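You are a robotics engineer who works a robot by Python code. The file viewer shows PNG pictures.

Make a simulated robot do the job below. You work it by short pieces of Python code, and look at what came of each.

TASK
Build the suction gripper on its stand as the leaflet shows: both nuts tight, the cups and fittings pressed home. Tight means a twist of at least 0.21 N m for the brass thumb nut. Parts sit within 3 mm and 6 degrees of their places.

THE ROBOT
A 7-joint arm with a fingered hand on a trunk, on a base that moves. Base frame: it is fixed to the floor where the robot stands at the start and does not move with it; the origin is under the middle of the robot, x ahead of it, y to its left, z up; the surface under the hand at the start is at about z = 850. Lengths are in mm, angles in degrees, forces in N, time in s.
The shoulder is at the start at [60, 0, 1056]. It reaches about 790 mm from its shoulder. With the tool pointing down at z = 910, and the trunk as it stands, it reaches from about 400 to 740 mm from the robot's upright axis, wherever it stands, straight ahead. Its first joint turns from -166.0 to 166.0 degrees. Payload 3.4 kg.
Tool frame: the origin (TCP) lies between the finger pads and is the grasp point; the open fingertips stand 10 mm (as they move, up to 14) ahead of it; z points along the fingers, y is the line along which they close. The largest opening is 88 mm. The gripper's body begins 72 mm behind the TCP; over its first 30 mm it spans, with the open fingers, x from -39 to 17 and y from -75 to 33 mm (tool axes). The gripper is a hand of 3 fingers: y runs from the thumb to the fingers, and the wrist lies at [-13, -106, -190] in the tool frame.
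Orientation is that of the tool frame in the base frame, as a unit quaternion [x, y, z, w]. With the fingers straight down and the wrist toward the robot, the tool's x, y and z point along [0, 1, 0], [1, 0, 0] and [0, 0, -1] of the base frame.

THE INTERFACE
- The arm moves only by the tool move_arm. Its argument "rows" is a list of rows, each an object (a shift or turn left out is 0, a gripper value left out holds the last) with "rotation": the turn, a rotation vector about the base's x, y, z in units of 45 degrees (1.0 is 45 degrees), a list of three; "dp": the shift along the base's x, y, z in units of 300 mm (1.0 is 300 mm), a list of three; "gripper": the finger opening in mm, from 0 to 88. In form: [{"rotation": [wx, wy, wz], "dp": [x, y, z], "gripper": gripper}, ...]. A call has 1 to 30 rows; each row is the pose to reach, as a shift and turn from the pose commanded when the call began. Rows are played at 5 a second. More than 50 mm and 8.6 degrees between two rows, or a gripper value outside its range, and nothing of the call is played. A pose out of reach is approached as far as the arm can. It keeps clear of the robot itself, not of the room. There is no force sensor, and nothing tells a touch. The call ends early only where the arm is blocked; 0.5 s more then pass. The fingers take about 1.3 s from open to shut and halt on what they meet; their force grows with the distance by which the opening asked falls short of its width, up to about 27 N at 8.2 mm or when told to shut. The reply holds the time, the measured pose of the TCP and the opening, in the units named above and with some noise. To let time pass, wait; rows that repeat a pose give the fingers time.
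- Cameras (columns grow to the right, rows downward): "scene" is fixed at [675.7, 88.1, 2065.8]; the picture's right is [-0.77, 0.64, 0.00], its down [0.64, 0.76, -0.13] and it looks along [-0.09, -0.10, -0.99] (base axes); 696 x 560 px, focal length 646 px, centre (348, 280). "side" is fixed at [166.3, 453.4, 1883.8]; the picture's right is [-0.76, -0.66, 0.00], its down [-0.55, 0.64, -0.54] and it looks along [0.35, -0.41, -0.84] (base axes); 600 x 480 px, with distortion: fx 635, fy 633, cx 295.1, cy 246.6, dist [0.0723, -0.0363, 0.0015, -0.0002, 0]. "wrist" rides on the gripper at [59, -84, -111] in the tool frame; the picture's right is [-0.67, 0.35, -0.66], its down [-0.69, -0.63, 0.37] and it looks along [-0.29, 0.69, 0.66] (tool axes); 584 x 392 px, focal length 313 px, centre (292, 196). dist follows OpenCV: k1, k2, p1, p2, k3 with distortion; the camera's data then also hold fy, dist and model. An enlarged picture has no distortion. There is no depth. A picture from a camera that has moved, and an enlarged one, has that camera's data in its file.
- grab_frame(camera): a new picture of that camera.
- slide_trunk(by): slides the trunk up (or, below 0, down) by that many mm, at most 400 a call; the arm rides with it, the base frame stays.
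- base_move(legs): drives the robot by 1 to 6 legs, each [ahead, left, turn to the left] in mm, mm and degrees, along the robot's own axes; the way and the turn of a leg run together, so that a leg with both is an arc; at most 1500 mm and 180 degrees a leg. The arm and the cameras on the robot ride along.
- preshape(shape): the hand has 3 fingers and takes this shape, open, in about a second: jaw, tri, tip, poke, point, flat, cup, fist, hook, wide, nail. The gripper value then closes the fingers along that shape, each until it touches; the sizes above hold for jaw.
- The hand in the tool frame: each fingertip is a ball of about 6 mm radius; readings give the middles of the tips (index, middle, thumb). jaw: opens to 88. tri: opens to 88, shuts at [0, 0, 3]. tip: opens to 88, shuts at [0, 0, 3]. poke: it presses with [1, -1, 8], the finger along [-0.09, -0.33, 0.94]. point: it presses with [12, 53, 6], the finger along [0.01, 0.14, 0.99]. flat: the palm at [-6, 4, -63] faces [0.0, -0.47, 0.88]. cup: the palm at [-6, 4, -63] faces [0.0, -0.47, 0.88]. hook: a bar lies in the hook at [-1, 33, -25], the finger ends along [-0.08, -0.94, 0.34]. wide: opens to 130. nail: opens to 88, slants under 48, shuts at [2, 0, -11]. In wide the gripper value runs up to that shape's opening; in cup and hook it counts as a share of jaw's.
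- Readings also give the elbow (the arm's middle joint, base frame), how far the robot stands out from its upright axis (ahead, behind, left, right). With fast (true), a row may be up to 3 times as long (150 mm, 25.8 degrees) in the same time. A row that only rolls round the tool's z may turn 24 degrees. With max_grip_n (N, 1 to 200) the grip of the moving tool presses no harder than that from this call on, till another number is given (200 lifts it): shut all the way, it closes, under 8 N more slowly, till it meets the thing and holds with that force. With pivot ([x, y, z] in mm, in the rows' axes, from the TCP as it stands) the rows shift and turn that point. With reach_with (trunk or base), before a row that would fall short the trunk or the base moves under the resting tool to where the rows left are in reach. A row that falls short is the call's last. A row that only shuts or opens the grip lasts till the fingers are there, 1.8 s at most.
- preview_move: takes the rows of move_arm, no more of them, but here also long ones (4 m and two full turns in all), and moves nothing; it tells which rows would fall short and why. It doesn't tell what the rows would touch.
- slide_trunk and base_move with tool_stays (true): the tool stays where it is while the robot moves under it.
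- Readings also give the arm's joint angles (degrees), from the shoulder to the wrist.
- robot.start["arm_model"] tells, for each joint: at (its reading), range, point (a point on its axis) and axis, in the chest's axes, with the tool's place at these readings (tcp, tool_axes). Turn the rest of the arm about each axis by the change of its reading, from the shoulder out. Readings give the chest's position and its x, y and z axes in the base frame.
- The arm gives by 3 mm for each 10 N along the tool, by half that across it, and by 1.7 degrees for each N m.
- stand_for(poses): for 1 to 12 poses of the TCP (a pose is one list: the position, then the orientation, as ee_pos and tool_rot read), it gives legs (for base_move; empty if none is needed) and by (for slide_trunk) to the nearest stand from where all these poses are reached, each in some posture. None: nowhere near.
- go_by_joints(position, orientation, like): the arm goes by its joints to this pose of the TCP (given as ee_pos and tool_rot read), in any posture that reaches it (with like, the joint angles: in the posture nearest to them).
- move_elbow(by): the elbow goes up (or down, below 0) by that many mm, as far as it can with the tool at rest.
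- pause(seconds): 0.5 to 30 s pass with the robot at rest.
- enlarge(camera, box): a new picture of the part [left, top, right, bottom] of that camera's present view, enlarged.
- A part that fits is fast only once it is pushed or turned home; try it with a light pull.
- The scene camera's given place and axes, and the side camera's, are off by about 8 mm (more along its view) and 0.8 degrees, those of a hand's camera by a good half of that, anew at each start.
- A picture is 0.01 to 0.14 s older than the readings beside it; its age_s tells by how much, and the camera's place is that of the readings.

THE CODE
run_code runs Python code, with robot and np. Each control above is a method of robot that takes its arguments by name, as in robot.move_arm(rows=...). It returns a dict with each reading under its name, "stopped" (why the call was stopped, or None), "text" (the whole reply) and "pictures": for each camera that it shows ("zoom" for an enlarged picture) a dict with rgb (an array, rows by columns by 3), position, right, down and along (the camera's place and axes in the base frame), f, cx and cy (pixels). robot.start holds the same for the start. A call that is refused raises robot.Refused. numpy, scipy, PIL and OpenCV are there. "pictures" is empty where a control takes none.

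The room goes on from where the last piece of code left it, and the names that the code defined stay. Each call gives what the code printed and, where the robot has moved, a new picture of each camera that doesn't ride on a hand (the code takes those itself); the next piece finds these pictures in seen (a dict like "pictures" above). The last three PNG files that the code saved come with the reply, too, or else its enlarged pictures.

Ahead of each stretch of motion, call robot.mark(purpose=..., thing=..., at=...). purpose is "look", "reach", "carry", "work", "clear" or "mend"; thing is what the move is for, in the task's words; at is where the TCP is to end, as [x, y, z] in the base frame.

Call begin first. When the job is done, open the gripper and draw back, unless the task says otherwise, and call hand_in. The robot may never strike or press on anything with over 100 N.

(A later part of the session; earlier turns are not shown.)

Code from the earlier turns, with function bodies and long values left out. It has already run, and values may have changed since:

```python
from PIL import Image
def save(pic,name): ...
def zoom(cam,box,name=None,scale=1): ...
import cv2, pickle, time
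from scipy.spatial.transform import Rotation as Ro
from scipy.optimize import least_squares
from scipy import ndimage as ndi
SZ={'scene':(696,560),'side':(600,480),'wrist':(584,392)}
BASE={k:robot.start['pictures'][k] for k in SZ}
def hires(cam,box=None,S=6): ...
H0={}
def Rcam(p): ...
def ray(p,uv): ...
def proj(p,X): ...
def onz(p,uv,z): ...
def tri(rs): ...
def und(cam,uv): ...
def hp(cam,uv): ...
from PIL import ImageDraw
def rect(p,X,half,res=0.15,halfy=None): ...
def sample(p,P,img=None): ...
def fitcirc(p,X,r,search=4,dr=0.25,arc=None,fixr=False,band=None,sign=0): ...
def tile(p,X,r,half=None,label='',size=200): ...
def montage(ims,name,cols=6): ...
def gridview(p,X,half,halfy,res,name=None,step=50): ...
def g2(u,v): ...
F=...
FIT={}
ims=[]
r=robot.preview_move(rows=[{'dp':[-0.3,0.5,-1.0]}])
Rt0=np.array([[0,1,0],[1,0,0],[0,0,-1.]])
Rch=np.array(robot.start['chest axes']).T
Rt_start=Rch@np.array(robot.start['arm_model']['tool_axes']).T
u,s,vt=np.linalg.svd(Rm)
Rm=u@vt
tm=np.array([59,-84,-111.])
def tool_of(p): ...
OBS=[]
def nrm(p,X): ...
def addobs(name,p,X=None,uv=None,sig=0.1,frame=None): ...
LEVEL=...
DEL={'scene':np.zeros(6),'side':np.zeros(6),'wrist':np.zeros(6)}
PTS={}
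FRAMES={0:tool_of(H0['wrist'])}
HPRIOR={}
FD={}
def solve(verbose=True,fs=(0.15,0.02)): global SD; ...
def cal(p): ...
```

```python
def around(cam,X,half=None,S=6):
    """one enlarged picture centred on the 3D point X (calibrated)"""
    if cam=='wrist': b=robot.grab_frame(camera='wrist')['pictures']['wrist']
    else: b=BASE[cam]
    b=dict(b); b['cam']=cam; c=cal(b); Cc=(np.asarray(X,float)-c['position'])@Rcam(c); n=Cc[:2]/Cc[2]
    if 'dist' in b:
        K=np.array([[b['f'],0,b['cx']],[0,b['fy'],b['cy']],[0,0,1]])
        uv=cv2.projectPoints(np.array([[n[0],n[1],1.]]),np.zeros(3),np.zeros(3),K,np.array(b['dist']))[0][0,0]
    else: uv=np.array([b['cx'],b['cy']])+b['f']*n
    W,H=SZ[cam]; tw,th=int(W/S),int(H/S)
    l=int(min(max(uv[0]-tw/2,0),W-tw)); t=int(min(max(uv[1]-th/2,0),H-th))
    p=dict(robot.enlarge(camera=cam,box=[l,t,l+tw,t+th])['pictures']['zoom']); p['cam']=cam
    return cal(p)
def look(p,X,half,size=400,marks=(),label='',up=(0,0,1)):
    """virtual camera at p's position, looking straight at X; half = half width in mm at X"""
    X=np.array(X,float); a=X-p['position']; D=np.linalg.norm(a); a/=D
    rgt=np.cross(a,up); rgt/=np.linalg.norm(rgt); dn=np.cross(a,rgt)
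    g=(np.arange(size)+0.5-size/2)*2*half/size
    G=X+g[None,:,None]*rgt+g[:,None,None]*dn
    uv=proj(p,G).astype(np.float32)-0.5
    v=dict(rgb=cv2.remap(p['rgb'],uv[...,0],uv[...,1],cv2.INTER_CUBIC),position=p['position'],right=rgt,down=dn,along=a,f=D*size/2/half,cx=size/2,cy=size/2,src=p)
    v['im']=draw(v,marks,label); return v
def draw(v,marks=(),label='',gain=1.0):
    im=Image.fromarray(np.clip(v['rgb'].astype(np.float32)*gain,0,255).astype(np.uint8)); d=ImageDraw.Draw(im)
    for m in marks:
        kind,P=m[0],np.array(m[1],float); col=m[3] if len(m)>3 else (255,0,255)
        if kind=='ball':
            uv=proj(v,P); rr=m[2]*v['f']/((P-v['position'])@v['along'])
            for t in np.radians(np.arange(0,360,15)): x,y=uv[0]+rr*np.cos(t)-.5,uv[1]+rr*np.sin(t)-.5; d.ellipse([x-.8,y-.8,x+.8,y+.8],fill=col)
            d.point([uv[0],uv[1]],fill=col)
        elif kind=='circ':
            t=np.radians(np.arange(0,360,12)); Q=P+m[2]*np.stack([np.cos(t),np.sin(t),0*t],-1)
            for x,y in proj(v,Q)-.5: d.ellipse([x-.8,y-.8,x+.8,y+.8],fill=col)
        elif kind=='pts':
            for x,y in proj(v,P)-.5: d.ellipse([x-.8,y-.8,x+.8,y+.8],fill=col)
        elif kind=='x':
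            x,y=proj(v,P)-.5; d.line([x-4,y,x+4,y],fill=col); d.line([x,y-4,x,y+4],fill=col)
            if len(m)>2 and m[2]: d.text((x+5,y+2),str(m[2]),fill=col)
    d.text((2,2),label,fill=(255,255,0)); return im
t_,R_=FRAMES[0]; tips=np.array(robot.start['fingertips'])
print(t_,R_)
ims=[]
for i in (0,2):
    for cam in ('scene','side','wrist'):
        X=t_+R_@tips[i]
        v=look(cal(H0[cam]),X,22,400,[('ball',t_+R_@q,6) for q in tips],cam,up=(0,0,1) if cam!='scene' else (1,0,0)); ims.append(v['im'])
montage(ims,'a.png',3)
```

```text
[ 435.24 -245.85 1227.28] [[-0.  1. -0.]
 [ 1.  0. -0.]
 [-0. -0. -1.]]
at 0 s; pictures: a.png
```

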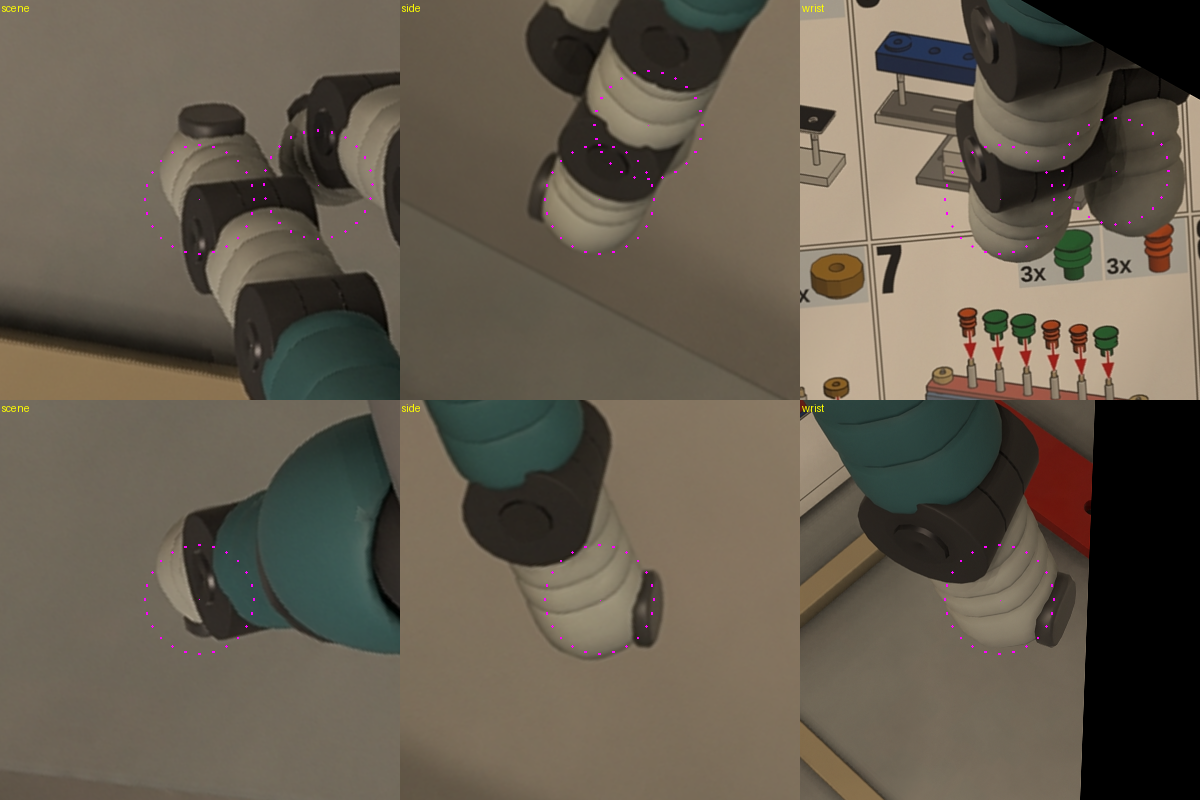

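```python
def addv(name,v,uv,sig,frame=None):
    o,d=ray(v,uv); addobs(name,v['src'],X=o+d*300,sig=sig,frame=frame)
V={}
for i in (0,2):
    for cam in ('scene','side','wrist'):
        V[i,cam]=look(cal(H0[cam]),t_+R_@tips[i],22,400,[],cam,up=(0,0,1) if cam!='scene' else (1,0,0))
for nm,key,uv in [('h_i0',(0,'scene'),(214,172)),('h_i0',(0,'side'),(197,202)),('h_i0',(0,'wrist'),(220,211)),('h_t0',(2,'scene'),(211,170)),('h_t0',(2,'side'),(193,204)),('h_t0',(2,'wrist'),(198,197)),('h_m0',(0,'wrist'),(334,188))]:
    addv(nm,V[key],uv,0.5,0)
HPRIOR.update(h_i0=(tips[0],0.7),h_m0=(tips[1],0.7),h_t0=(tips[2],0.7))
solve()
for n in ['h_i0','h_m0','h_t0','gL','gR','tL','tR','b0']: print(n,PTS[n],SD[n])
X=t_+R_@np.array([-15,-15,-120.])
V1=look(cal(H0['scene']),X,60,700,[],'scene',up=(1,0,0)); V2=look(cal(H0['side']),X,60,700,[],'side')
montage([draw(V1,gain=1.6),draw(V2,gain=1.6)],'a.png')
```

```text
cost 6.0 N 84 median err 0.023
scene [ 8.   -3.82  8.59 -0.18 -0.95  0.24] [2.75 2.42 5.58 0.1  0.15 0.23]
side [-4.44  2.22 -7.54  0.12  0.29 -0.24] [3.47 2.61 6.04 0.13 0.15 0.21]
wrist [ 1.29 -2.11 -2.97 -0.08 -0.23 -0.22] [0.69 0.78 1.19 0.19 0.17 0.17]
h_i0 [ 5.22 49.22  2.34] [0.52 0.56 0.56]
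h_m0 [-9.04 49.43  3.12] [0.55 0.62 0.6 ]
h_t0 [  0.8  -50.33   1.18] [0.55 0.58 0.58]
gL [371.35  57.51 849.6 ] [1.85 2.1  3.08]
gR [ 294.55 -254.69  849.6 ] [1.52 1.31 3.08]
tL [544.04  88.5  958.58] [1.87 2.26 2.27]
tR [ 467.68 -223.66  958.57] [1.   0.87 2.27]
b0 [636.93  29.6  876.41] [2.07 2.01 2.74]
at 0 s; pictures: a.png
```

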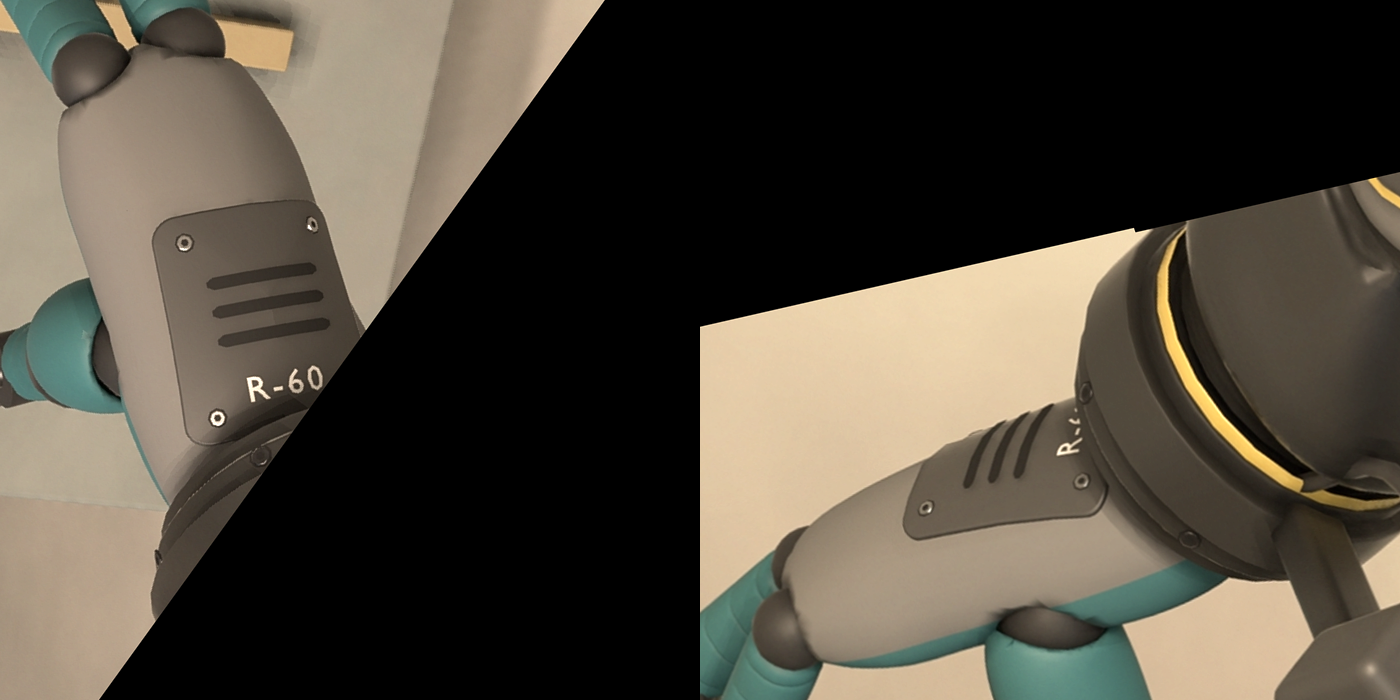

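```python
for nm,v,uv in [('h_sA',V1,(184.8,243.3)),('h_sA',V2,(226,508.3)),('h_sB',V1,(218,417.8)),('h_sB',V2,(381.5,481.8))]: addv(nm,v,uv,0.15,0)
solve(); print(PTS['h_sA'],PTS['h_sB'])
def frame2(a,b):
    a=np.array(a);b=np.array(b);c=(a+b)/2;u=(a-b)/np.linalg.norm(a-b); w=np.array([u[1],-u[0],0]); w/=np.linalg.norm(w); return c,u,w
def orect(p,c,u,w,hu,hw,res=0.3):
    """picture right = -u, up = +w"""
    a=np.arange(-int(hw/res),int(hw/res)+1)*res; b=np.arange(-int(hu/res),int(hu/res)+1)*res
    G=c-a[:,None,None]*w-b[None,:,None]*u
    uv=proj(p,G).astype(np.float32)-0.5
    return cv2.remap(p['rgb'],uv[...,0],uv[...,1],cv2.INTER_CUBIC)
def edges(p,c,along,across,hl,rng,n=6):
    a=np.arange(rng[0],rng[1],0.05); b=np.linspace(-hl,hl,30)
    S=sample(p,c+b[:,None,None]*along+a[None,:,None]*across).mean(0)
    g=np.linalg.norm(ndi.gaussian_filter1d(S,3,axis=0,order=1),axis=-1)*20
    pk=[i for i in range(1,len(g)-1) if g[i]>g[i-1] and g[i]>=g[i+1]]; pk=sorted(sorted(pk,key=lambda i:-g[i])[:n])
    return [(round(float(a[i]),2),int(g[i])) for i in pk]
SC=cal(H0['scene']);SI=cal(H0['side']);WR=cal(H0['wrist'])
c,u,w=frame2(PTS['gL'],PTS['gR']); print('gasket',c,u,np.degrees(np.arctan2(w[1],w[0])),np.linalg.norm(PTS['gL']-PTS['gR']))
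for p in (SC,SI): print(edges(p,c,u,w,10,(-50,35),9)); print(edges(p,c+w*12,w,u,3,(-200,200),4))
c,u,w=frame2(PTS['b1'],PTS['b6']); print('blue',c,u,np.degrees(np.arctan2(w[1],w[0])),np.linalg.norm(PTS['b0']-PTS['b7']),[(PTS['b%d'%i]-c)@u for i in range(8)])
for p in (SC,SI,WR): print(edges(p,c,u,w,10,(-50,35),4)); print(edges(p,c+w*18,w,u,2,(-200,200),4))
c,u,w=frame2(PTS['tL'],PTS['tR']); print('stand',c,u,np.degrees(np.arctan2(w[1],w[0])),np.linalg.norm(PTS['tL']-PTS['tR']))
for z in (900,910):
  for p in (SC,SI,WR): print(z,edges(p,np.r_[c[:2],z]-u*140,u,w,10,(-50,50),5))
```

```text
cost 6.0 N 88 median err 0.021
scene [ 8.16 -3.94  8.49 -0.18 -0.96  0.24] [2.63 2.35 5.56 0.1  0.14 0.23]
side [-4.52  2.22 -7.61  0.12  0.29 -0.25] [3.44 2.61 6.03 0.13 0.15 0.21]
wrist [ 1.29 -2.12 -2.94 -0.08 -0.23 -0.22] [0.69 0.78 1.18 0.19 0.17 0.17]
[  5.25   0.51 -96.54] [   4.91  -27.63 -108.94]
gasket [332.95 -98.62 849.45] [0.24 0.97 0.  ] -13.818703663919479 321.56999622685936
[(-39.1, 207), (-25.45, 233), (-6.55, 122), (-5.9, 204), (-4.85, 73), (5.7, 231), (24.65, 138), (25.25, 195), (26.3, 77)]
[(-182.65, 22), (-181.3, 182), (180.45, 24), (181.0, 236)]
[(-47.05, 42), (-40.9, 64), (-39.9, 41), (-25.3, 237), (-24.6, 81), (-5.6, 204), (5.8, 199), (6.6, 66), (25.6, 170)]
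[(-181.6, 154), (180.5, 78), (181.25, 227), (183.6, 16)]
blue [ 607.33 -128.4   872.01] [0.18 0.98 0.  ] -10.628321986965927 321.47519727495217 [np.float64(160.76351851937213), np.float64(113.0239403537882), np.float64(67.82579470312844), np.float64(22.607920022999203), np.float64(-22.59610790422996), np.float64(-67.78903893783989), np.float64(-113.0239403537882), np.float64(-160.71167794883362)]
[(-25.0, 93), (25.15, 161), (27.15, 29), (28.8, 31)]
[(-180.8, 84), (180.85, 55), (181.3, 49), (181.8, 28)]
[(-36.9, 151), (-36.15, 20), (-25.1, 51), (25.0, 74)]
[(-180.7, 104), (180.85, 25), (182.5, 27), (183.7, 27)]
[(-35.45, 138), (-25.2, 108), (-24.65, 43), (25.1, 77)]
[(-187.45, 18), (-185.4, 23), (-180.75, 58), (180.75, 152)]
stand [505.88 -67.59 958.48] [0.24 0.97 0.  ] -13.742577613678167 321.4103844717339
900 [(-28.0, 37), (-27.35, 57), (27.4, 80), (28.0, 52), (29.05, 116)]
900 [(-39.1, 8), (-32.8, 19), (-27.95, 52), (-26.95, 28), (27.6, 28)]
900 [(-30.35, 31), (-27.6, 166), (-27.0, 110), (27.35, 67), (27.95, 83)]
910 [(-26.7, 44), (-26.1, 60), (28.15, 83), (28.8, 51), (29.85, 121)]
910 [(-42.5, 8), (-37.1, 16), (-32.35, 52), (-31.3, 27), (22.65, 25)]
910 [(-32.45, 30), (-29.75, 170), (-29.15, 110), (23.95, 69), (24.55, 83)]
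at 0 s; pictures: none, as the robot has not moved
```

```python
from scipy.spatial.transform import Slerp
def Rz(a): return Ro.from_euler('z',a,degrees=True).as_matrix()
def Rv(v): return Ro.from_rotvec(np.radians(np.array(v,float))).as_matrix()
def RY(yaw): return Rz(yaw)@Rt0
def quat(R): return Ro.from_matrix(R).as_quat().tolist()
def rv(R): return np.degrees(Ro.from_matrix(R).as_rotvec())
AM=robot.start['arm_model']
def fk(q):
    R=np.eye(3);t=np.zeros(3);P=[]
    for i in range(7):
        a=np.array(AM['axis'][i]);p=np.array(AM['point'][i]);Ri=Ro.from_rotvec(a/np.linalg.norm(a)*np.radians(q[i]-AM['at'][i])).as_matrix()
        P.append(R@p+t); t=t+R@(p-Ri@p); R=R@Ri
    return R@np.array(AM['tcp'])+t,R@np.array(AM['tool_axes']).T,np.array(P)
RNG=np.array(AM['range'])
def ik(pos,R,q0,chest,head=0,w=0.02):
    pl=Rz(-head)@(np.array(pos)-chest); Rl=Rz(-head)@R
    def f(q):
        t,Rr,_=fk(q); return np.r_[t-pl,rv(Rr@Rl.T)*5,(q-q0)*w]
    s=least_squares(f,np.clip(q0,RNG[:,0]+1e-3,RNG[:,1]-1e-3),bounds=(RNG[:,0],RNG[:,1]))
    return s.x,float(np.linalg.norm(s.fun[:6]))
CMD=dict(p=np.array([435.3,-246.0,1227.3]),R=Rt0.astype(float),g=88.)
LOG=[]
def plan(wps,acc=14.,start=None):
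    """wps: dicts p,R,g,v (mm per row on the way there),r (corner radius at it). gives poses, one per row"""
    st=start or CMD
    P=[np.array(st['p'],float)];Rs=[st['R']];G=[st['g']];Vv=[];rad=[0]
    for w in wps:
        P.append(np.array(w.get('p',P[-1]),float));Rs.append(w.get('R',Rs[-1]));G.append(w.get('g',G[-1]));Vv.append(w.get('v',46.));rad.append(w.get('r',30.))
    K=46/8.0
    L=[max(np.linalg.norm(P[i+1]-P[i]),K*np.linalg.norm(rv(Rs[i+1]@Rs[i].T)),1e-3) for i in range(len(P)-1)]
    S=np.r_[0,np.cumsum(L)]; s=np.linspace(0,S[-1],max(int(S[-1]/0.1),200))
    Y=np.array([np.r_[P[i],rv(Rs[i]@Rs[0].T),G[i]] for i in range(len(P))])
    lin=lambda s:np.stack([np.interp(s,S,Y[:,k]) for k in range(7)],-1)
    Q=lin(s)
    for i in range(1,len(P)-1):
        r=min(rad[i],L[i-1]/2,L[i]/2)
        if r>0.2:
            m=np.abs(s-S[i])<r; t=((s[m]-S[i]+r)/(2*r))[:,None]
            Q[m]=(1-t)**2*lin(S[i]-r)+2*t*(1-t)*Y[i]+t**2*lin(S[i]+r)
    v=np.array(Vv)[np.clip(np.searchsorted(S,s,side='right')-1,0,len(L)-1)].astype(float); ds=s[1]-s[0]
    for i in range(1,len(P)-1):
        a=P[i]-P[i-1];b=P[i+1]-P[i];r=min(rad[i],L[i-1]/2,L[i]/2)
        turn=np.linalg.norm(a/L[i-1]-b/L[i])
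        if turn>0.05:
            m=np.abs(s-S[i])<=max(r*0.5,ds); v[m]=np.minimum(v[m],max(np.sqrt(acc*2*r/turn),3))
    v[0]=v[-1]=min(2.,v.min())
    for i in range(1,len(s)): v[i]=min(v[i],np.sqrt(v[i-1]**2+2*acc*ds))
    for i in range(len(s)-2,-1,-1): v[i]=min(v[i],np.sqrt(v[i+1]**2+2*acc*ds))
    T=np.r_[0,np.cumsum(2*ds/(v[1:]+v[:-1]))]; n=max(int(np.ceil(T[-1])),1); tt=np.arange(1,n+1)/n*T[-1]
    O=np.stack([np.interp(tt,T,Q[:,k]) for k in range(7)],-1)
    return [dict(p=o[:3],R=Rv(o[3:6])@Rs[0],g=float(o[6])) for o in O]
def torows(poses,st=None):
    st=st or CMD; rows=[]; g=st['g']
    for i,q in enumerate(poses):
        row={'dp':((q['p']-st['p'])/300).tolist(),'rotation':(rv(q['R']@st['R'].T)/45).tolist()}
        if abs(q['g']-g)>=3.0 and abs(q['g']-poses[-1]['g'])>=3.0 or (abs(q['g']-poses[-1]['g'])<1e-6 and abs(q['g']-g)>1e-6): g=q['g']; row['gripper']=float(max(g,0))
        rows.append(row)
    return rows
def status(r,tag=''):
    global LAST,NOW
    LAST=r; p=dict(robot.grab_frame(camera='wrist')['pictures']['wrist']); p['cam']='wrist'; t,R=tool_of(p)
    NOW=dict(p=t,R=R,pic=cal(p),tips=np.array(r['fingertips']),w=r['width'])
    LOG.append(dict(t=r['t'],ee=np.array(r['ee_pos']),cam=t,R=R,cmd=CMD['p'].copy(),cR=CMD['R'].copy(),q=r['joint angles'],tips=r['fingertips'],w=r['width'],g=CMD['g'],shape=r['shape'],chest=r['chest position'],base=r['robot x, y, heading']))
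    print(tag,'t',r['t'],'stop',r['stopped'],'| tool',t,'ee-tool',np.array(r['ee_pos'])-t,'tool-cmd',t-CMD['p'],rv(R@CMD['R'].T),'| w',r['width'],r['fingertips'],'| q',r['joint angles'],'chest',r['chest position'])
    extra=[l for l in r['text'].split('\n') if l.split(':')[0] not in robot.start]
    if extra: print('   ',extra)
def play(poses,tag='',**kw):
    for i in range(0,len(poses),30):
        part=poses[i:i+30]
        r=robot.move_arm(rows=torows(part),**kw); CMD.update(p=part[-1]['p'].copy(),R=part[-1]['R'].copy(),g=part[-1]['g'])
        if r['stopped']: break
    status(r,tag); return r
def go(wps,tag='',acc=14.,**kw): return play(plan(wps,acc),tag,**kw)
def prev(wps):
    ps=plan(wps); n=len(ps); ps=ps if n<=30 else [ps[i] for i in np.linspace(0,n-1,30).astype(int)]
    r=robot.preview_move(rows=torows(ps)); print(n,'rows;',r['text'].split('\n')[0])
def mark(purpose,thing,at): robot.mark(purpose=purpose,thing=thing,at=[float(round(x,1)) for x in at])
ps=[[320,-95,850]+quat(RY(-13.8)),[348,-102,850]+quat(RY(-13.8)),[506,-68,990]+quat(RY(-13.8)),[607,-128,860]+quat(RY(-10.6))]
print(robot.stand_for(poses=ps)['text'])
q0=np.array(robot.start['joint angles'])
for dz in (-150,-200,-250):
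    for p in ps: print(dz,p[:3],*ik(p[:3],Ro.from_quat(p[3:]).as_matrix(),q0,np.array([0,0,1055.5+dz])))
```

```text
legs: [[75.0, 150.0, 0.0]]
by: 0.0
-150 [320, -95, 850] [ 41.12 -33.46  10.4  147.    28.61  34.38 -36.24] 10.598621481083034
-150 [348, -102, 850] [ 38.7  -27.88  10.54 144.83  28.18  29.03 -34.67] 0.01625723472883474
-150 [506, -68, 990] [22.55 -0.58 13.26 94.41 -3.44 49.28  5.93] 0.016016345090313865
-150 [607, -128, 860] [  7.82  28.13 -10.25  81.47  13.59  34.4  -13.39] 0.013244599836827976
-200 [320, -95, 850] [ 42.09 -39.37   9.67 142.42  25.66  43.38 -32.42] 0.015871463778080866
-200 [348, -102, 850] [ 41.3  -31.89  11.4  137.83  24.62  39.71 -30.16] 0.015100810310641487
-200 [506, -68, 990] [20.96  0.85 11.94 83.6  -3.53 58.68  5.55] 0.013417919959625525
-200 [607, -128, 860] [  9.1   26.17  -8.79  74.93  10.29  42.57 -10.4 ] 0.011780689396121202
-250 [320, -95, 850] [ 43.53 -40.08   9.43 133.59  23.21  52.61 -29.24] 0.014447976735075769
-250 [348, -102, 850] [ 42.68 -33.22  11.24 129.42  22.09  49.16 -26.9 ] 0.013795118106675431
-250 [506, -68, 990] [17.1   4.44  8.67 69.9  -4.02 68.84  5.32] 0.01141451086515441
-250 [607, -128, 860] [ 9.93 26.12 -8.17 65.76  8.8  51.65 -8.66] 0.009689931537812942
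at 0 s; pictures: scene, side
```

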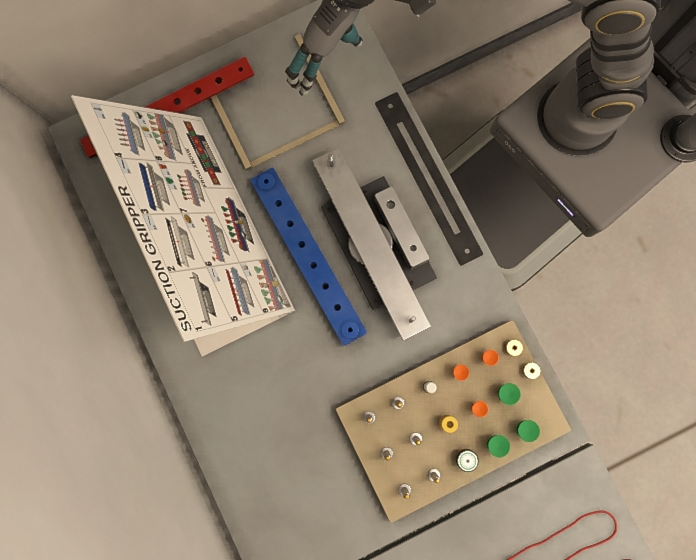

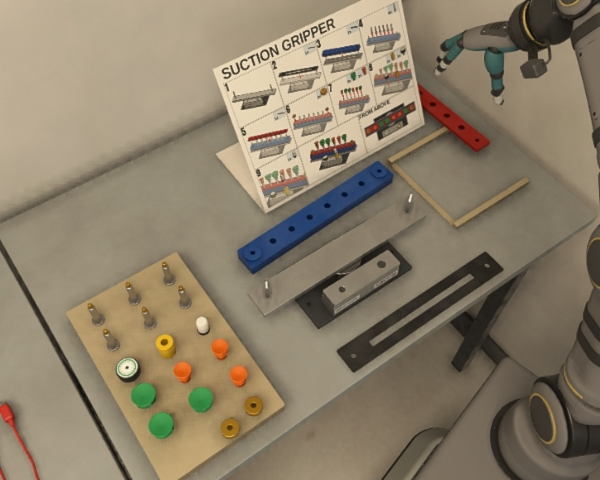

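```python
mark('reach','black gasket',[348,-102,850])
r=robot.preshape(shape='nail'); status(r,'nail')
r=robot.slide_trunk(by=-200); CMD['p']=CMD['p']+[0,0,-200]; status(r,'trunk')
def handviews(name,cams=('scene','side','wrist'),half=45,off=(0,0,-10),size=460,marks=(),gain=1.3):
    t,R=NOW['p'],NOW['R']; X=t+R@np.array(off,float); ims=[]; out={}
    for cam in cams:
        D=np.linalg.norm(X-(NOW['pic']['position'] if cam=='wrist' else BASE[cam]['position'])); W,H=SZ[cam]
        S=min(6,max(1,H/(2.6*half*BASE[cam]['f']/D)))
        p=around(cam,X,S=S)
        v=look(p,X,half,size,[],cam,up=(0,0,1) if cam!='scene' else (1,0,0)); out[cam]=v
        ims.append(draw(v,[('ball',t+R@q,6) for q in NOW['tips']]+list(marks),cam,gain))
    montage(ims,name,3); return out
hv=handviews('a.png',half=70)
```

```text
nail t 0.9 stop None | tool [ 435.23 -245.96 1227.17] ee-tool [-1.73 -2.04  0.03] tool-cmd [-0.07  0.04 -0.13] [-0.03  0.04  0.  ] | w 88.0 [[0.7, 49.3, 2.5], [-8.1, -3.1, -35.7], [0.6, -50.6, 1.2]] | q [39.8, 11.0, -5.2, 64.1, 26.6, 78.0, -44.0] chest [-0.6, -0.1, 1055.5]
trunk t 4.0 stop None | tool [ 433.28 -246.84 1028.95] ee-tool [ 1.02 -0.96 -1.15] tool-cmd [-2.02 -0.84  1.65] [-0.03  0.05  0.07] | w 88.0 [[0.7, 49.3, 2.5], [-7.6, -3.4, -40.1], [0.6, -50.6, 1.2]] | q [39.7, 11.0, -5.3, 64.2, 26.7, 77.9, -44.0] chest [0.4, 0.4, 855.7]
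at 4 s; pictures: scene, side, a.png
```

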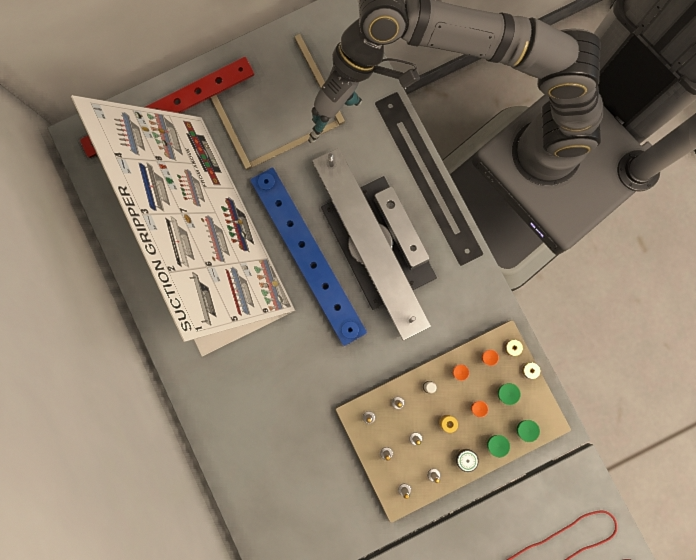

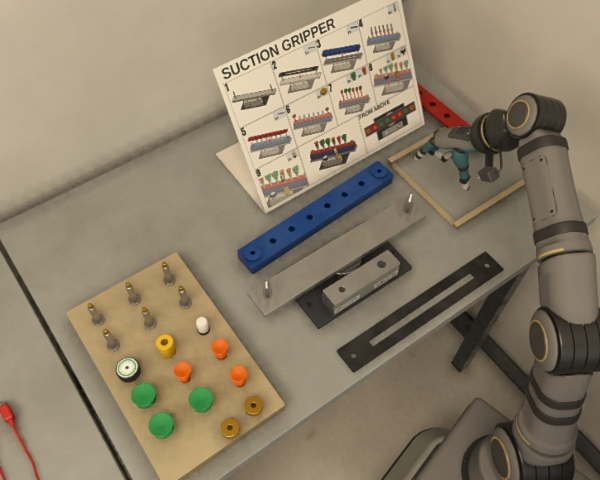

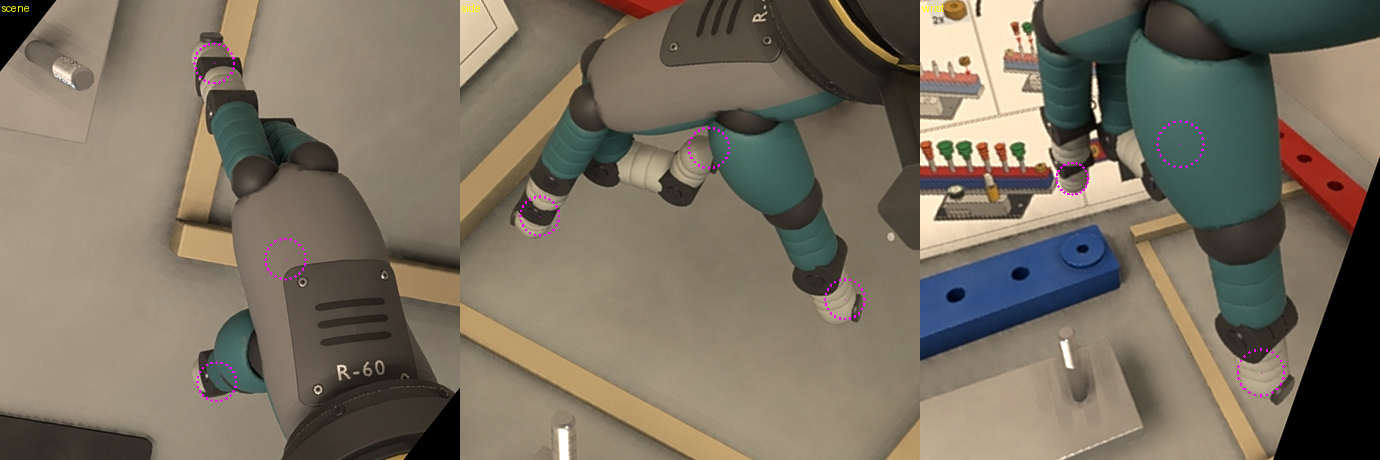

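```python
FINFO={0:LOG[0]}
def setframe(new=True):
    global FR
    FR=max(FRAMES)+1; L=LOG[-1]; FINFO[FR]=L
    FRAMES[FR]=((L['ee']+L['cam'])/2,L['R']); FD[FR]=np.zeros(6); return FR
def toolpose(f=None):
    f=FR if f is None else f; t,R=FRAMES[f]; d=FD.get(f,np.zeros(6)); return t+d[:3],Rv(d[3:])@R
def wcal(p,f=None):
    """wrist picture with the solved pose of frame f"""
    f=FR if f is None else f; t,R=toolpose(f); o=dict(p); o['cam']='wrist'; R0=R@Rm
    o['nom']=dict(position=t+R@tm,right=R0[:,0],down=R0[:,1],along=R0[:,2]); o=cal(o); o['frame']=f; return o
def addobs(name,p,X=None,uv=None,sig=0.1,frame=None):
    n=nrm(p,X) if uv is None else np.array([(uv[0]-p['cx'])/p['f'],(uv[1]-p['cy'])/p['f']])
    if p['cam']=='wrist':
        frame=p.get('frame',frame); t,R=FRAMES[frame]; pos,Rc=t+R@tm,R@Rm
    else: pos,Rc=np.array(BASE[p['cam']]['position'],float),Rcam(BASE[p['cam']])
    OBS[:]=[o for o in OBS if not(o['name']==name and o['cam']==p['cam'] and o['frame']==frame)]
    OBS.append(dict(name=name,cam=p['cam'],pos=pos,R=Rc,n=n,sig=sig,frame=frame))
def box_for(cam,X,S):
    b=wcal(BASE['wrist']) if cam=='wrist' else cal(dict(BASE[cam],cam=cam))
    Cc=(np.asarray(X,float)-b['position'])@Rcam(b); n=Cc[:2]/Cc[2]
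    if 'dist' in b:
        K=np.array([[b['f'],0,b['cx']],[0,b['fy'],b['cy']],[0,0,1]])
        uv=cv2.projectPoints(np.array([[n[0],n[1],1.]]),np.zeros(3),np.zeros(3),K,np.array(b['dist']))[0][0,0]
    else: uv=np.array([b['cx'],b['cy']])+b['f']*n
    W,H=SZ[cam]; tw,th=int(W/S),int(H/S)
    l=int(min(max(uv[0]-tw/2,0),W-tw)); t=int(min(max(uv[1]-th/2,0),H-th))
    return [l,t,l+tw,t+th],(Cc[2]>0 and 4<uv[0]<W-4 and 4<uv[1]<H-4),Cc[2]
def around(cam,X,half=None,S=6):
    if half is not None:
        D=box_for(cam,X,6)[2]; S=min(6,max(1,SZ[cam][1]/(2.6*half*BASE[cam]['f']/D)))
    p=dict(robot.enlarge(camera=cam,box=box_for(cam,X,S)[0])['pictures']['zoom']); p['cam']=cam
    return wcal(p) if cam=='wrist' else cal(p)
def recal(p): return wcal(p,p['frame']) if p['cam']=='wrist' else cal(p)
RAD={'b0':4.6,'b7':4.6,'r0':4.6,'ind':6.2,'ej':8.2,'yel':6.2,'gau':2.7}
for i in range(1,7): RAD['b%d'%i]=6.55; RAD['r%d'%i]=7.1
for i in range(1,4): RAD['O%d'%i]=14.15; RAD['G%d'%i]=19.2
def wobs(names,search=3,cam='wrist',sig=0.1,add=True):
    ims=[]
    for n in names:
        if not box_for(cam,PTS[n],6)[1]: print('not in view',n); continue
        p=around(cam,PTS[n],half=RAD[n]+search+3); X,rr,e=fitcirc(p,PTS[n],RAD[n],search=search,dr=0.04)
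        ok=e<0.13 and abs(rr-RAD[n])<0.3
        if ok and add: addobs(n,p,X,sig=sig)
        ims.append(tile(p,X,rr,label='%s %.2f %.2f %s %s'%(n,rr,e,np.round(X-PTS[n],1)[:2],'' if ok else 'BAD'),size=170))
    return ims
def findscrew(p,X,search=3.0):
    v=look(p,X,search+3,160,up=(0,0,1) if p['cam']!='scene' else (1,0,0)); res=2*(search+3)/160
    g=np.log(v['rgb'].astype(np.float32).mean(-1)+5)
    yy,xx=np.mgrid[-30:31,-30:31]*res; rr=np.hypot(xx,yy)
    core=np.exp(-(rr/0.5)**2); ring=np.exp(-((rr-1.15)/0.35)**2); out=np.exp(-((rr-2.1)/0.3)**2)
    K=ring/ring.sum()-0.7*core/core.sum()-0.3*out/out.sum()
    s=cv2.filter2D(g,-1,K.astype(np.float32)); m=int(3/res); s[:m]=s[-m:]=-9; s[:,:m]=s[:,-m:]=-9
    k=np.unravel_index(np.argmax(s),s.shape); uv=(k[1]+0.5,k[0]+0.5)
    return v,uv,float(s[k])
def sobs(items=(('scene','h_sA'),('scene','h_sB'),('side','h_sA'),('side','h_sB')),search=3.0,thr=0.1):
    ims=[];t,R=toolpose(); pics={}
    for cam,n in items:
        if cam not in pics: pics[cam]=around(cam,t+R@(PTS['h_sA']+PTS['h_sB'])/2)
        v,uv,s=findscrew(pics[cam],t+R@PTS[n],search); ok=s>thr
        if ok: addv(n,v,uv,0.2,FR)
        im=draw(v,[],'%s %s %.2f %s'%(cam,n,s,'' if ok else 'BAD'),1.8); d=ImageDraw.Draw(im); d.line([uv[0]-3,uv[1],uv[0]+3,uv[1]],fill=(255,0,255)); d.line([uv[0],uv[1]-3,uv[0],uv[1]+3],fill=(255,0,255))
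        ims.append(im.resize((170,170)))
    return ims
_solve=solve
def solve(verbose=True,fs=(1.0,0.08)): _solve(verbose,fs)
def report():
    for f in sorted(FRAMES):
        t,R=toolpose(f); L=FINFO[f]; tf,Rf,_=fk(L['q'])
        print(f,'true',t,'ee',L['ee']-t,'cam',L['cam']-t,'cmd',L['cmd']-t,'fk',tf+L['chest']-t,'rot cam',rv(L['R']@R.T),'cmd',rv(L['cR']@R.T))
setframe()
ims=wobs(['b4','b5','b6','b7','r1','r2'])+sobs()
montage(ims,'a.png',6); solve(); report()
```

```text
cost 8.1 N 96 median err 0.026
scene [ 7.44 -5.45 10.94 -0.16 -0.91  0.23] [2.73 2.12 4.58 0.09 0.13 0.24]
side [-3.16  0.43 -5.14  0.07  0.33 -0.27] [3.36 2.42 4.85 0.12 0.14 0.21]
wrist [ 1.44 -2.1  -2.36 -0.11 -0.28 -0.22] [0.68 0.78 1.01 0.19 0.17 0.17]
0 true [ 434.55 -246.61 1227.75] ee [-1.05 -1.39 -0.55] cam [ 0.67  0.65 -0.58] cmd [ 0.75  0.61 -0.45] fk [ 0.85 -0.96  0.35] rot cam [-0.   -0.   -0.02] cmd [ 0.03 -0.04 -0.02]
1 true [ 434.6  -246.62 1027.94] ee [-0.3  -1.18 -0.14] cam [-1.33 -0.23  1.01] cmd [ 0.7   0.62 -0.64] fk [ 2.21 -0.29 -0.02] rot cam [-0.   -0.01  0.01] cmd [ 0.02 -0.06 -0.06]
at 4 s; pictures: a.png
```

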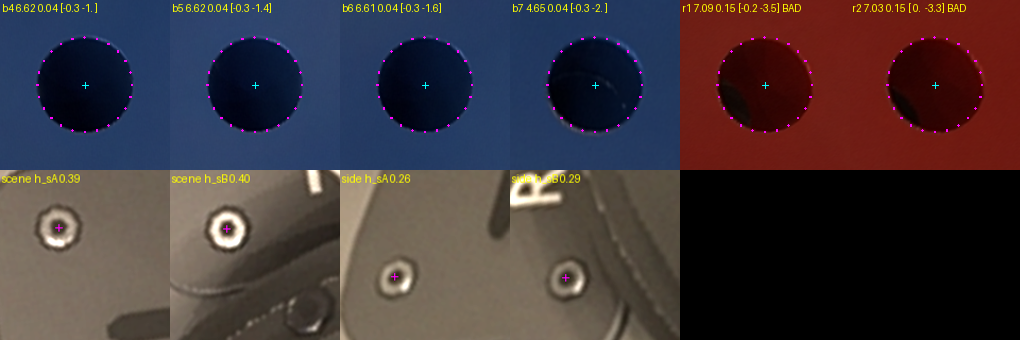

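```python
def setframe(load=False):
    global FR
    FR=max(FRAMES)+1; L=LOG[-1]; FINFO[FR]=L
    FRAMES[FR]=(L['cmd'].copy(),L['R']); FD[FR]=np.zeros(6); FSIG[FR]=5. if load else 1.; return FR
FSIG={0:1.,1:1.}
for f in (0,1):
    FRAMES[f]=(FINFO[f]['cmd'].copy(),FINFO[f]['R'])
for o in OBS:
    if o['cam']=='wrist': t,R=FRAMES[o['frame']]; o['pos']=t+R@tm; o['R']=R@Rm
import inspect
def solve(verbose=True,fs=(0.5,0.06)):
    fr=sorted({o['frame'] for o in OBS if o['frame'] is not None}); k=np.array([FSIG[f] for f in fr])
    class A(list): pass
    _solve2(verbose,np.outer(k,[fs[0]]*3+[fs[1]]*3))
def _solve2(verbose,fsig):
    names=sorted({o['name'] for o in OBS}); frames=sorted({o['frame'] for o in OBS if o['frame'] is not None})
    cams=['scene','side','wrist']
    ni={n:18+6*len(frames)+3*i for i,n in enumerate(names)}; fi={f:18+6*i for i,f in enumerate(frames)}
    x0=np.zeros(18+6*len(frames)+3*len(names))
    for i,c in enumerate(cams): x0[6*i:6*i+6]=DEL[c]
    for f in frames: x0[fi[f]:fi[f]+6]=FD.get(f,0)
    for n in names:
        if n not in PTS:
            rs=[]
            for o in [o for o in OBS if o['name']==n]:
                d=DEL[o['cam']]; R=o['R']@Rv(d[3:]); c=o['pos']+o['R']@d[:3]; v=R@np.r_[o['n'],1]; v/=np.linalg.norm(v)
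                if n.startswith('h_'): t,Rt=FRAMES[o['frame']]; c=Rt.T@(c-t); v=Rt.T@v
                rs.append((c,v))
            PTS[n]=np.array(HPRIOR[n][0],float) if n in HPRIOR else tri(rs)[0]
        x0[ni[n]:ni[n]+3]=PTS[n]
    N=len(OBS); oc=np.array([cams.index(o['cam']) for o in OBS]); oR=np.array([o['R'] for o in OBS]); op=np.array([o['pos'] for o in OBS])
    on=np.array([o['n'] for o in OBS]); osg=np.array([o['sig'] for o in OBS]); opi=np.array([ni[o['name']] for o in OBS])
    hasf=np.array([o['frame'] is not None for o in OBS]); ofi=np.array([fi.get(o['frame'],0) for o in OBS]); ish=np.array([o['name'].startswith('h_') for o in OBS])
    ft=np.array([FRAMES[o['frame']][0] if o['frame'] is not None else np.zeros(3) for o in OBS]); fR=np.array([FRAMES[o['frame']][1] if o['frame'] is not None else np.eye(3) for o in OBS])
    I3=np.arange(3); isw=oc==2; sg=(ish.astype(float)-isw.astype(float))[:,None]
    def res(x,full=False):
        D=x[:18].reshape(3,6); dR=Ro.from_rotvec(np.radians(D[:,3:])).as_matrix()
        R=oR@dR[oc]; c=op+np.einsum('nij,nj->ni',oR,D[oc,:3])
        X=x[opi[:,None]+I3]
        X=np.where(ish[:,None],ft+np.einsum('nij,nj->ni',fR,X),X)
        ftn=x[ofi[:,None]+I3]*hasf[:,None]; fr=np.radians(x[ofi[:,None]+3+I3])*hasf[:,None]
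        X=X+sg*(ftn+np.cross(fr,X-ft))
        Cc=np.einsum('nji,nj->ni',R,X-c)
        e=(Cc[:,:2]/Cc[:,2:]-on)*Cc[:,2:]
        if full: return e
        e=e/osg[:,None]; m=np.linalg.norm(e,axis=1,keepdims=True); e=e*np.sqrt(np.log1p((m/2.5)**2+1e-12)/((m/2.5)**2+1e-12))
        out=[e.ravel(),(D/np.array([[8,8,12,.6,.6,.6]]*2+[[3,3,4,.4,.4,.4]])).ravel(),(x[18:18+6*len(frames)].reshape(-1,6)/fsig).ravel()]
        for g in LEVEL:
            z=np.array([x[ni[n]+2] for n in g if n in ni])
            if len(z)>1: out.append((z-z.mean())/0.1)
        for n,(v,s) in HPRIOR.items():
            if n in ni: out.append((x[ni[n]:ni[n]+3]-v)/s)
        return np.concatenate(out)
    x=x0.copy(); r0=res(x); lam=1e-6
    for it in range(15):
        J=np.stack([(res(x+1e-4*np.eye(1,len(x),i)[0])-r0)/1e-4 for i in range(len(x))],1); A=J.T@J; g=J.T@r0
        for k in range(12):
            dx=-np.linalg.solve(A+lam*np.diag(np.diag(A))+1e-6*np.eye(len(x)),g); r1=res(x+dx)
            if r1@r1<=r0@r0: lam/=10; break
            lam*=10
        else: break
        x=x+dx; done=r0@r0-r1@r1<1e-3; r0=r1
        if done: break
    sd=np.sqrt(np.diag(np.linalg.inv(A+1e-6*np.eye(len(x)))))
    for i,c in enumerate(cams): DEL[c]=x[6*i:6*i+6].copy()
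    for n in names: PTS[n]=x[ni[n]:ni[n]+3].copy()
    for f in frames: FD[f]=x[fi[f]:fi[f]+6].copy()
    e=res(x,True); global SD; SD={n:sd[ni[n]:ni[n]+3] for n in names}
    if verbose:
        print('cost',round(r0@r0/2,1),'N',N,'median err',np.median(np.linalg.norm(e,axis=1)).round(3))
        for i,c in enumerate(cams): print(c,DEL[c],sd[6*i:6*i+6])
    for o,ee in zip(OBS,e):
        if np.linalg.norm(ee)>3.5*o['sig']: print('  out',o['name'],o['cam'],o['frame'],ee)
solve()
gc,gu,gw=frame2(PTS['gL'],PTS['gR']); print(gc)
tgt=gc+gw*15.5
wps=[dict(p=[tgt[0]+8,tgt[1]-14,950],R=RY(-13.8),g=30,r=40),dict(p=[tgt[0],tgt[1],878])]
prev(wps)
mark('reach','black gasket',[tgt[0],tgt[1],850])
go(wps,'pre'); setframe()
ims=sobs()+wobs(['ind','ej']); montage(ims,'b.png'); solve(); report()
def handviews(name,cams=('scene','side','wrist'),half=45,off=(0,0,-10),size=460,marks=(),gain=1.3,tips=True):
    t,R=toolpose(); X=t+R@np.array(off,float); ims=[]; out={}
    for cam in cams:
        p=around(cam,X,half=half)
        v=look(p,X,half,size,[],cam,up=(0,0,1) if cam!='scene' else (1,0,0)); out[cam]=v
        ims.append(draw(v,([('ball',t+R@q,6) for q in NOW['tips']] if tips else [])+list(marks),cam,gain))
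    montage(ims,name,3); return out
hv=handviews('a.png',half=42,off=(0,0,0))
```

```text
cost 6.6 N 96 median err 0.026
scene [ 7.48 -4.39  9.74 -0.18 -0.92  0.25] [2.5  1.75 3.21 0.08 0.12 0.23]
side [-4.31  1.18 -6.31  0.09  0.31 -0.25] [3.19 2.11 3.42 0.11 0.14 0.21]
wrist [ 1.43 -2.03 -2.54 -0.08 -0.27 -0.2 ] [0.65 0.75 0.92 0.18 0.15 0.17]
[332.93 -98.79 850.34]
9 rows; every row is in reach
pre t 6.8 stop None | tool [ 349.49 -102.61  878.2 ] ee-tool [1.11 0.61 0.1 ] tool-cmd [ 1.51 -0.12  0.2 ] [-0.2   0.06  0.01] | w 31.2 [[1.4, 21.1, -10.8], [-8.2, -2.8, -40.2], [0.6, -21.8, -11.3]] | q [33.7, -31.3, 5.5, 132.7, 16.6, 43.4, -22.8] chest [0.1, 0.7, 855.7]
    ["joints allow a turn about the tool's z of: [0.0, -160.0]"]
not in view ind
cost 8.9 N 101 median err 0.031
scene [ 8.05 -4.9  11.78 -0.15 -0.89  0.01] [2.11 1.45 2.02 0.07 0.09 0.17]
side [-1.12  0.72 -4.87  0.03  0.22 -0.47] [2.59 1.79 2.1  0.08 0.13 0.14]
wrist [ 1.35 -2.   -2.65 -0.03 -0.34 -0.39] [0.59 0.7  0.84 0.17 0.11 0.12]
0 true [ 435.25 -246.15 1227.25] ee [-1.75 -1.85 -0.05] cam [-0.02  0.19 -0.08] cmd [0.05 0.15 0.05] fk [ 0.15 -1.42  0.85] rot cam [-0.01 -0.   -0.02] cmd [ 0.03 -0.04 -0.02]
1 true [ 435.18 -246.2  1027.4 ] ee [-0.88 -1.6   0.4 ] cam [-1.91 -0.65  1.55] cmd [ 0.12  0.2  -0.1 ] fk [ 1.63 -0.71  0.52] rot cam [ 0.01 -0.    0.03] cmd [ 0.04 -0.05 -0.04]
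2 true [ 348.19 -102.16  877.96] ee [2.41 0.16 0.34] cam [ 1.31 -0.45  0.24] cmd [-0.21 -0.33  0.04] fk [ 3.15 -0.88 -0.11] rot cam [-0.01 -0.01 -0.02] cmd [ 0.19 -0.07 -0.03]
at 7 s; pictures: scene, side, b.png, a.png
```

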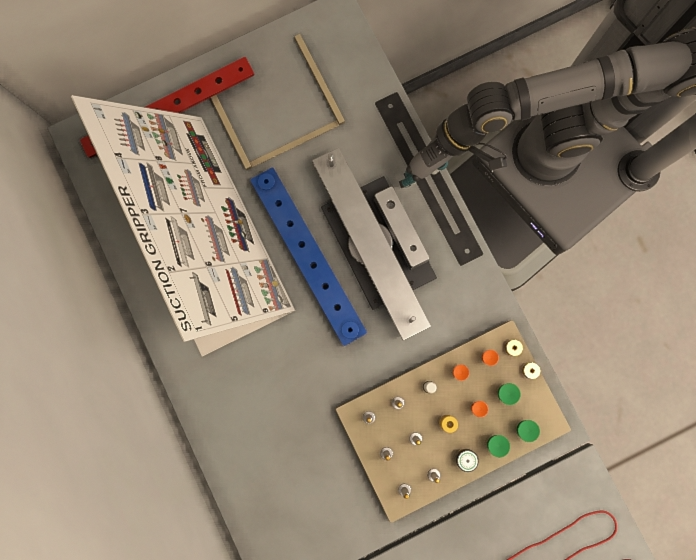

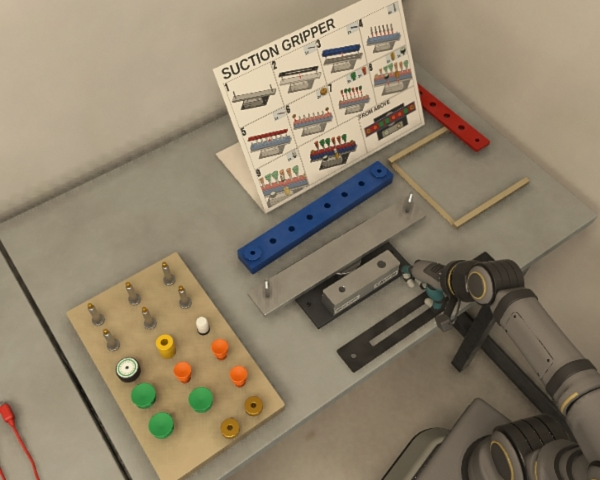

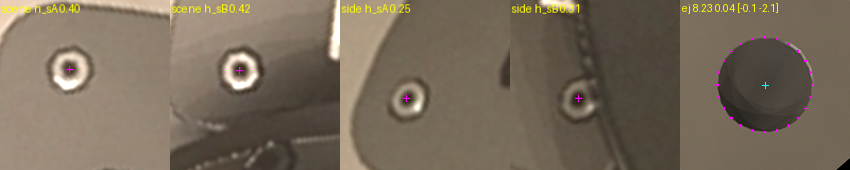

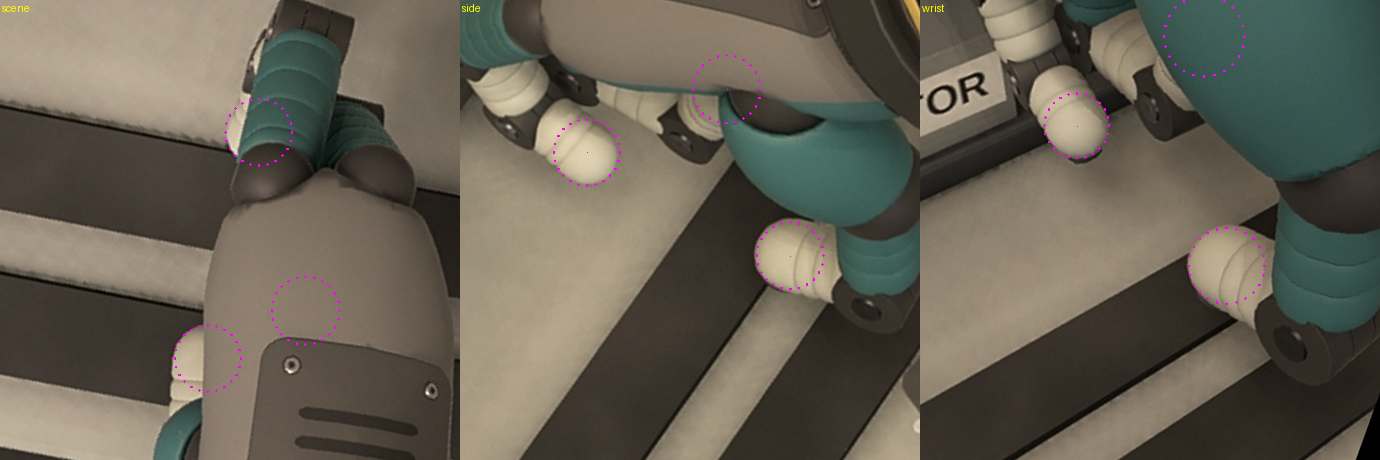

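```python
t,R=toolpose(); ims=[]
for i in (0,2):
    for cam in ('wrist','side'):
        X=t+R@NOW['tips'][i]; p=around(cam,X,half=14); v=look(p,X,14,450)
        ims.append(draw(v,[('ball',X,6),('x',X+[0,0,-6],'6'),('x',X+[0,0,-8],'8')],cam,1.6))
montage(ims,'a.png',2)
gc,gu,gw=frame2(PTS['gL'],PTS['gR']); print(gc,PTS['ej'],PTS['tL'])
for s in (10,25,-20):
    p=around('wrist',gc+gu*s+gw*15,half=30); print(edges(p,gc+gu*s,gu,gw,3,(-10,35),6))
p=around('wrist',gc+gu*20+gw*8,half=20); v=look(p,gc+gu*20+gw*8,20,700); draw(v,[('pts',[gc+gu*s+gw*5.7+[0,0,-z] for s in range(0,40,2) for z in (0,2,4)])],'',2.5).save('b.png')
```

```text
[332.03 -99.81 851.04] [431.65 -96.99 901.44] [541.84  87.45 959.47]
[(-6.0, 272), (3.95, 21), (4.9, 276), (6.3, 82), (24.9, 15), (25.45, 267)]
[(-6.0, 278), (3.95, 18), (4.85, 280), (5.4, 15), (6.25, 74), (25.4, 272)]
[(-0.85, 27), (5.05, 39), (6.1, 217), (19.1, 15), (26.15, 20), (27.35, 28)]
at 7 s; pictures: a.png, b.png
```

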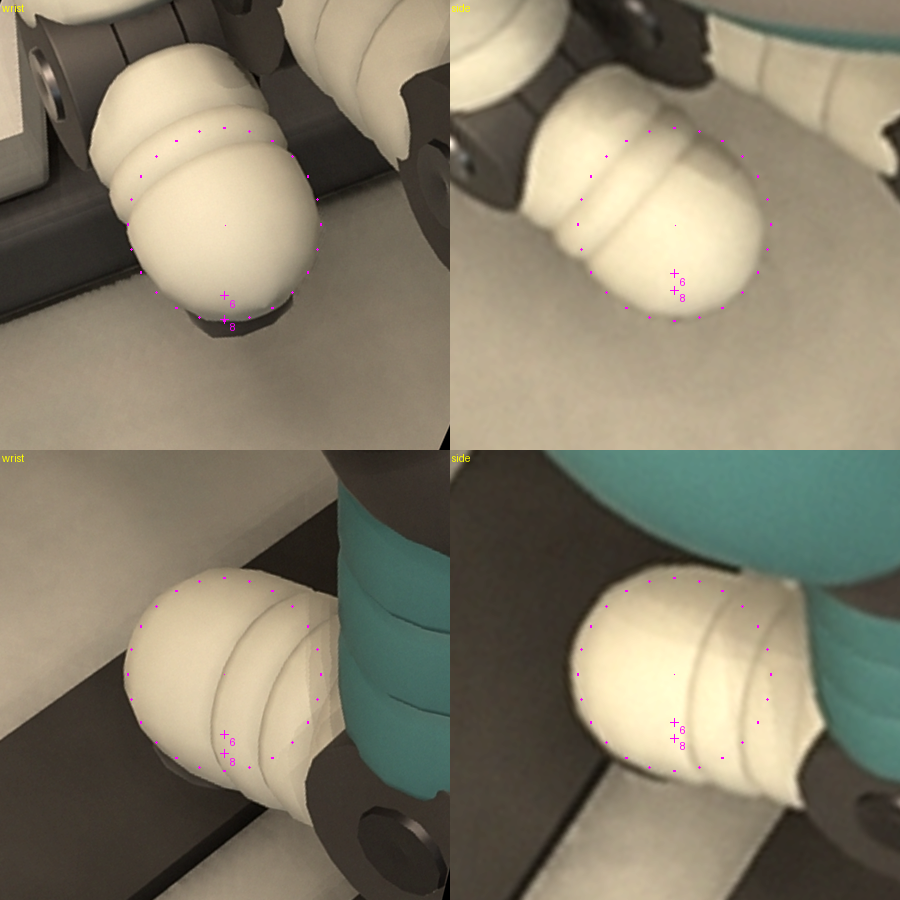

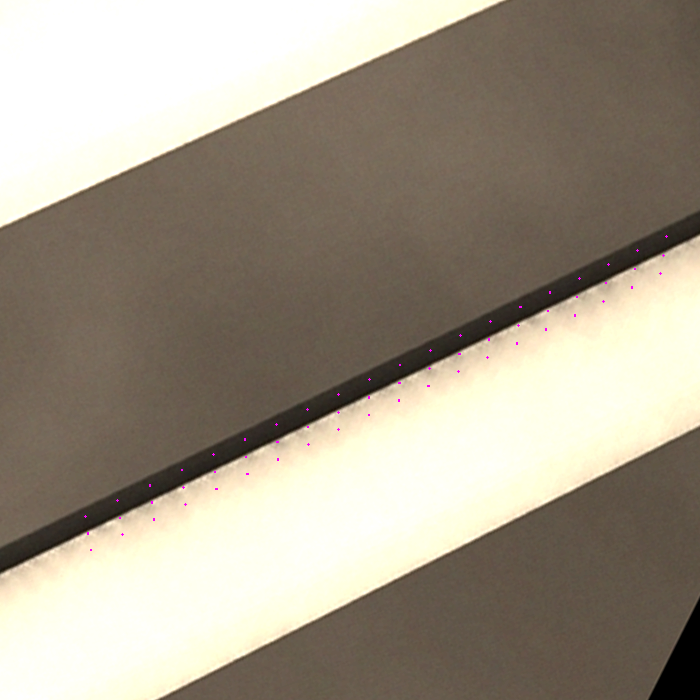

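```python
Rg=RY(-13.9)
tg=gc+gw*15.8-Rg@np.array([1.0,-0.35,0]); tg[2]=845.5
go([dict(p=tg+[0,0,8],R=Rg,g=20,v=14,r=4),dict(p=tg,v=4)],'down'); setframe(True)
ims=sobs()+wobs(['ej']); solve(False); print(toolpose()[0]-CMD['p'])
hv=handviews('a.png',half=32,off=(0,0,-6))
```

```text
down t 8.4 stop None | tool [ 347.85 -105.14  846.83] ee-tool [ 1.05 -1.16  0.07] tool-cmd [ 0.36 -0.56  1.33] [-0.09  0.17  0.09] | w 18.7 [[1.5, 12.8, -10.6], [-7.4, -2.9, -40.1], [2.6, -15.2, -12.1]] | q [34.2, -30.3, 5.6, 137.8, 19.1, 37.7, -26.3] chest [-1.6, 1.0, 855.5]
    ["joints allow a turn about the tool's z of: [0.0, -160.0]"]
[-0.94 -0.17  0.61]
at 8 s; pictures: scene, side, a.png
```

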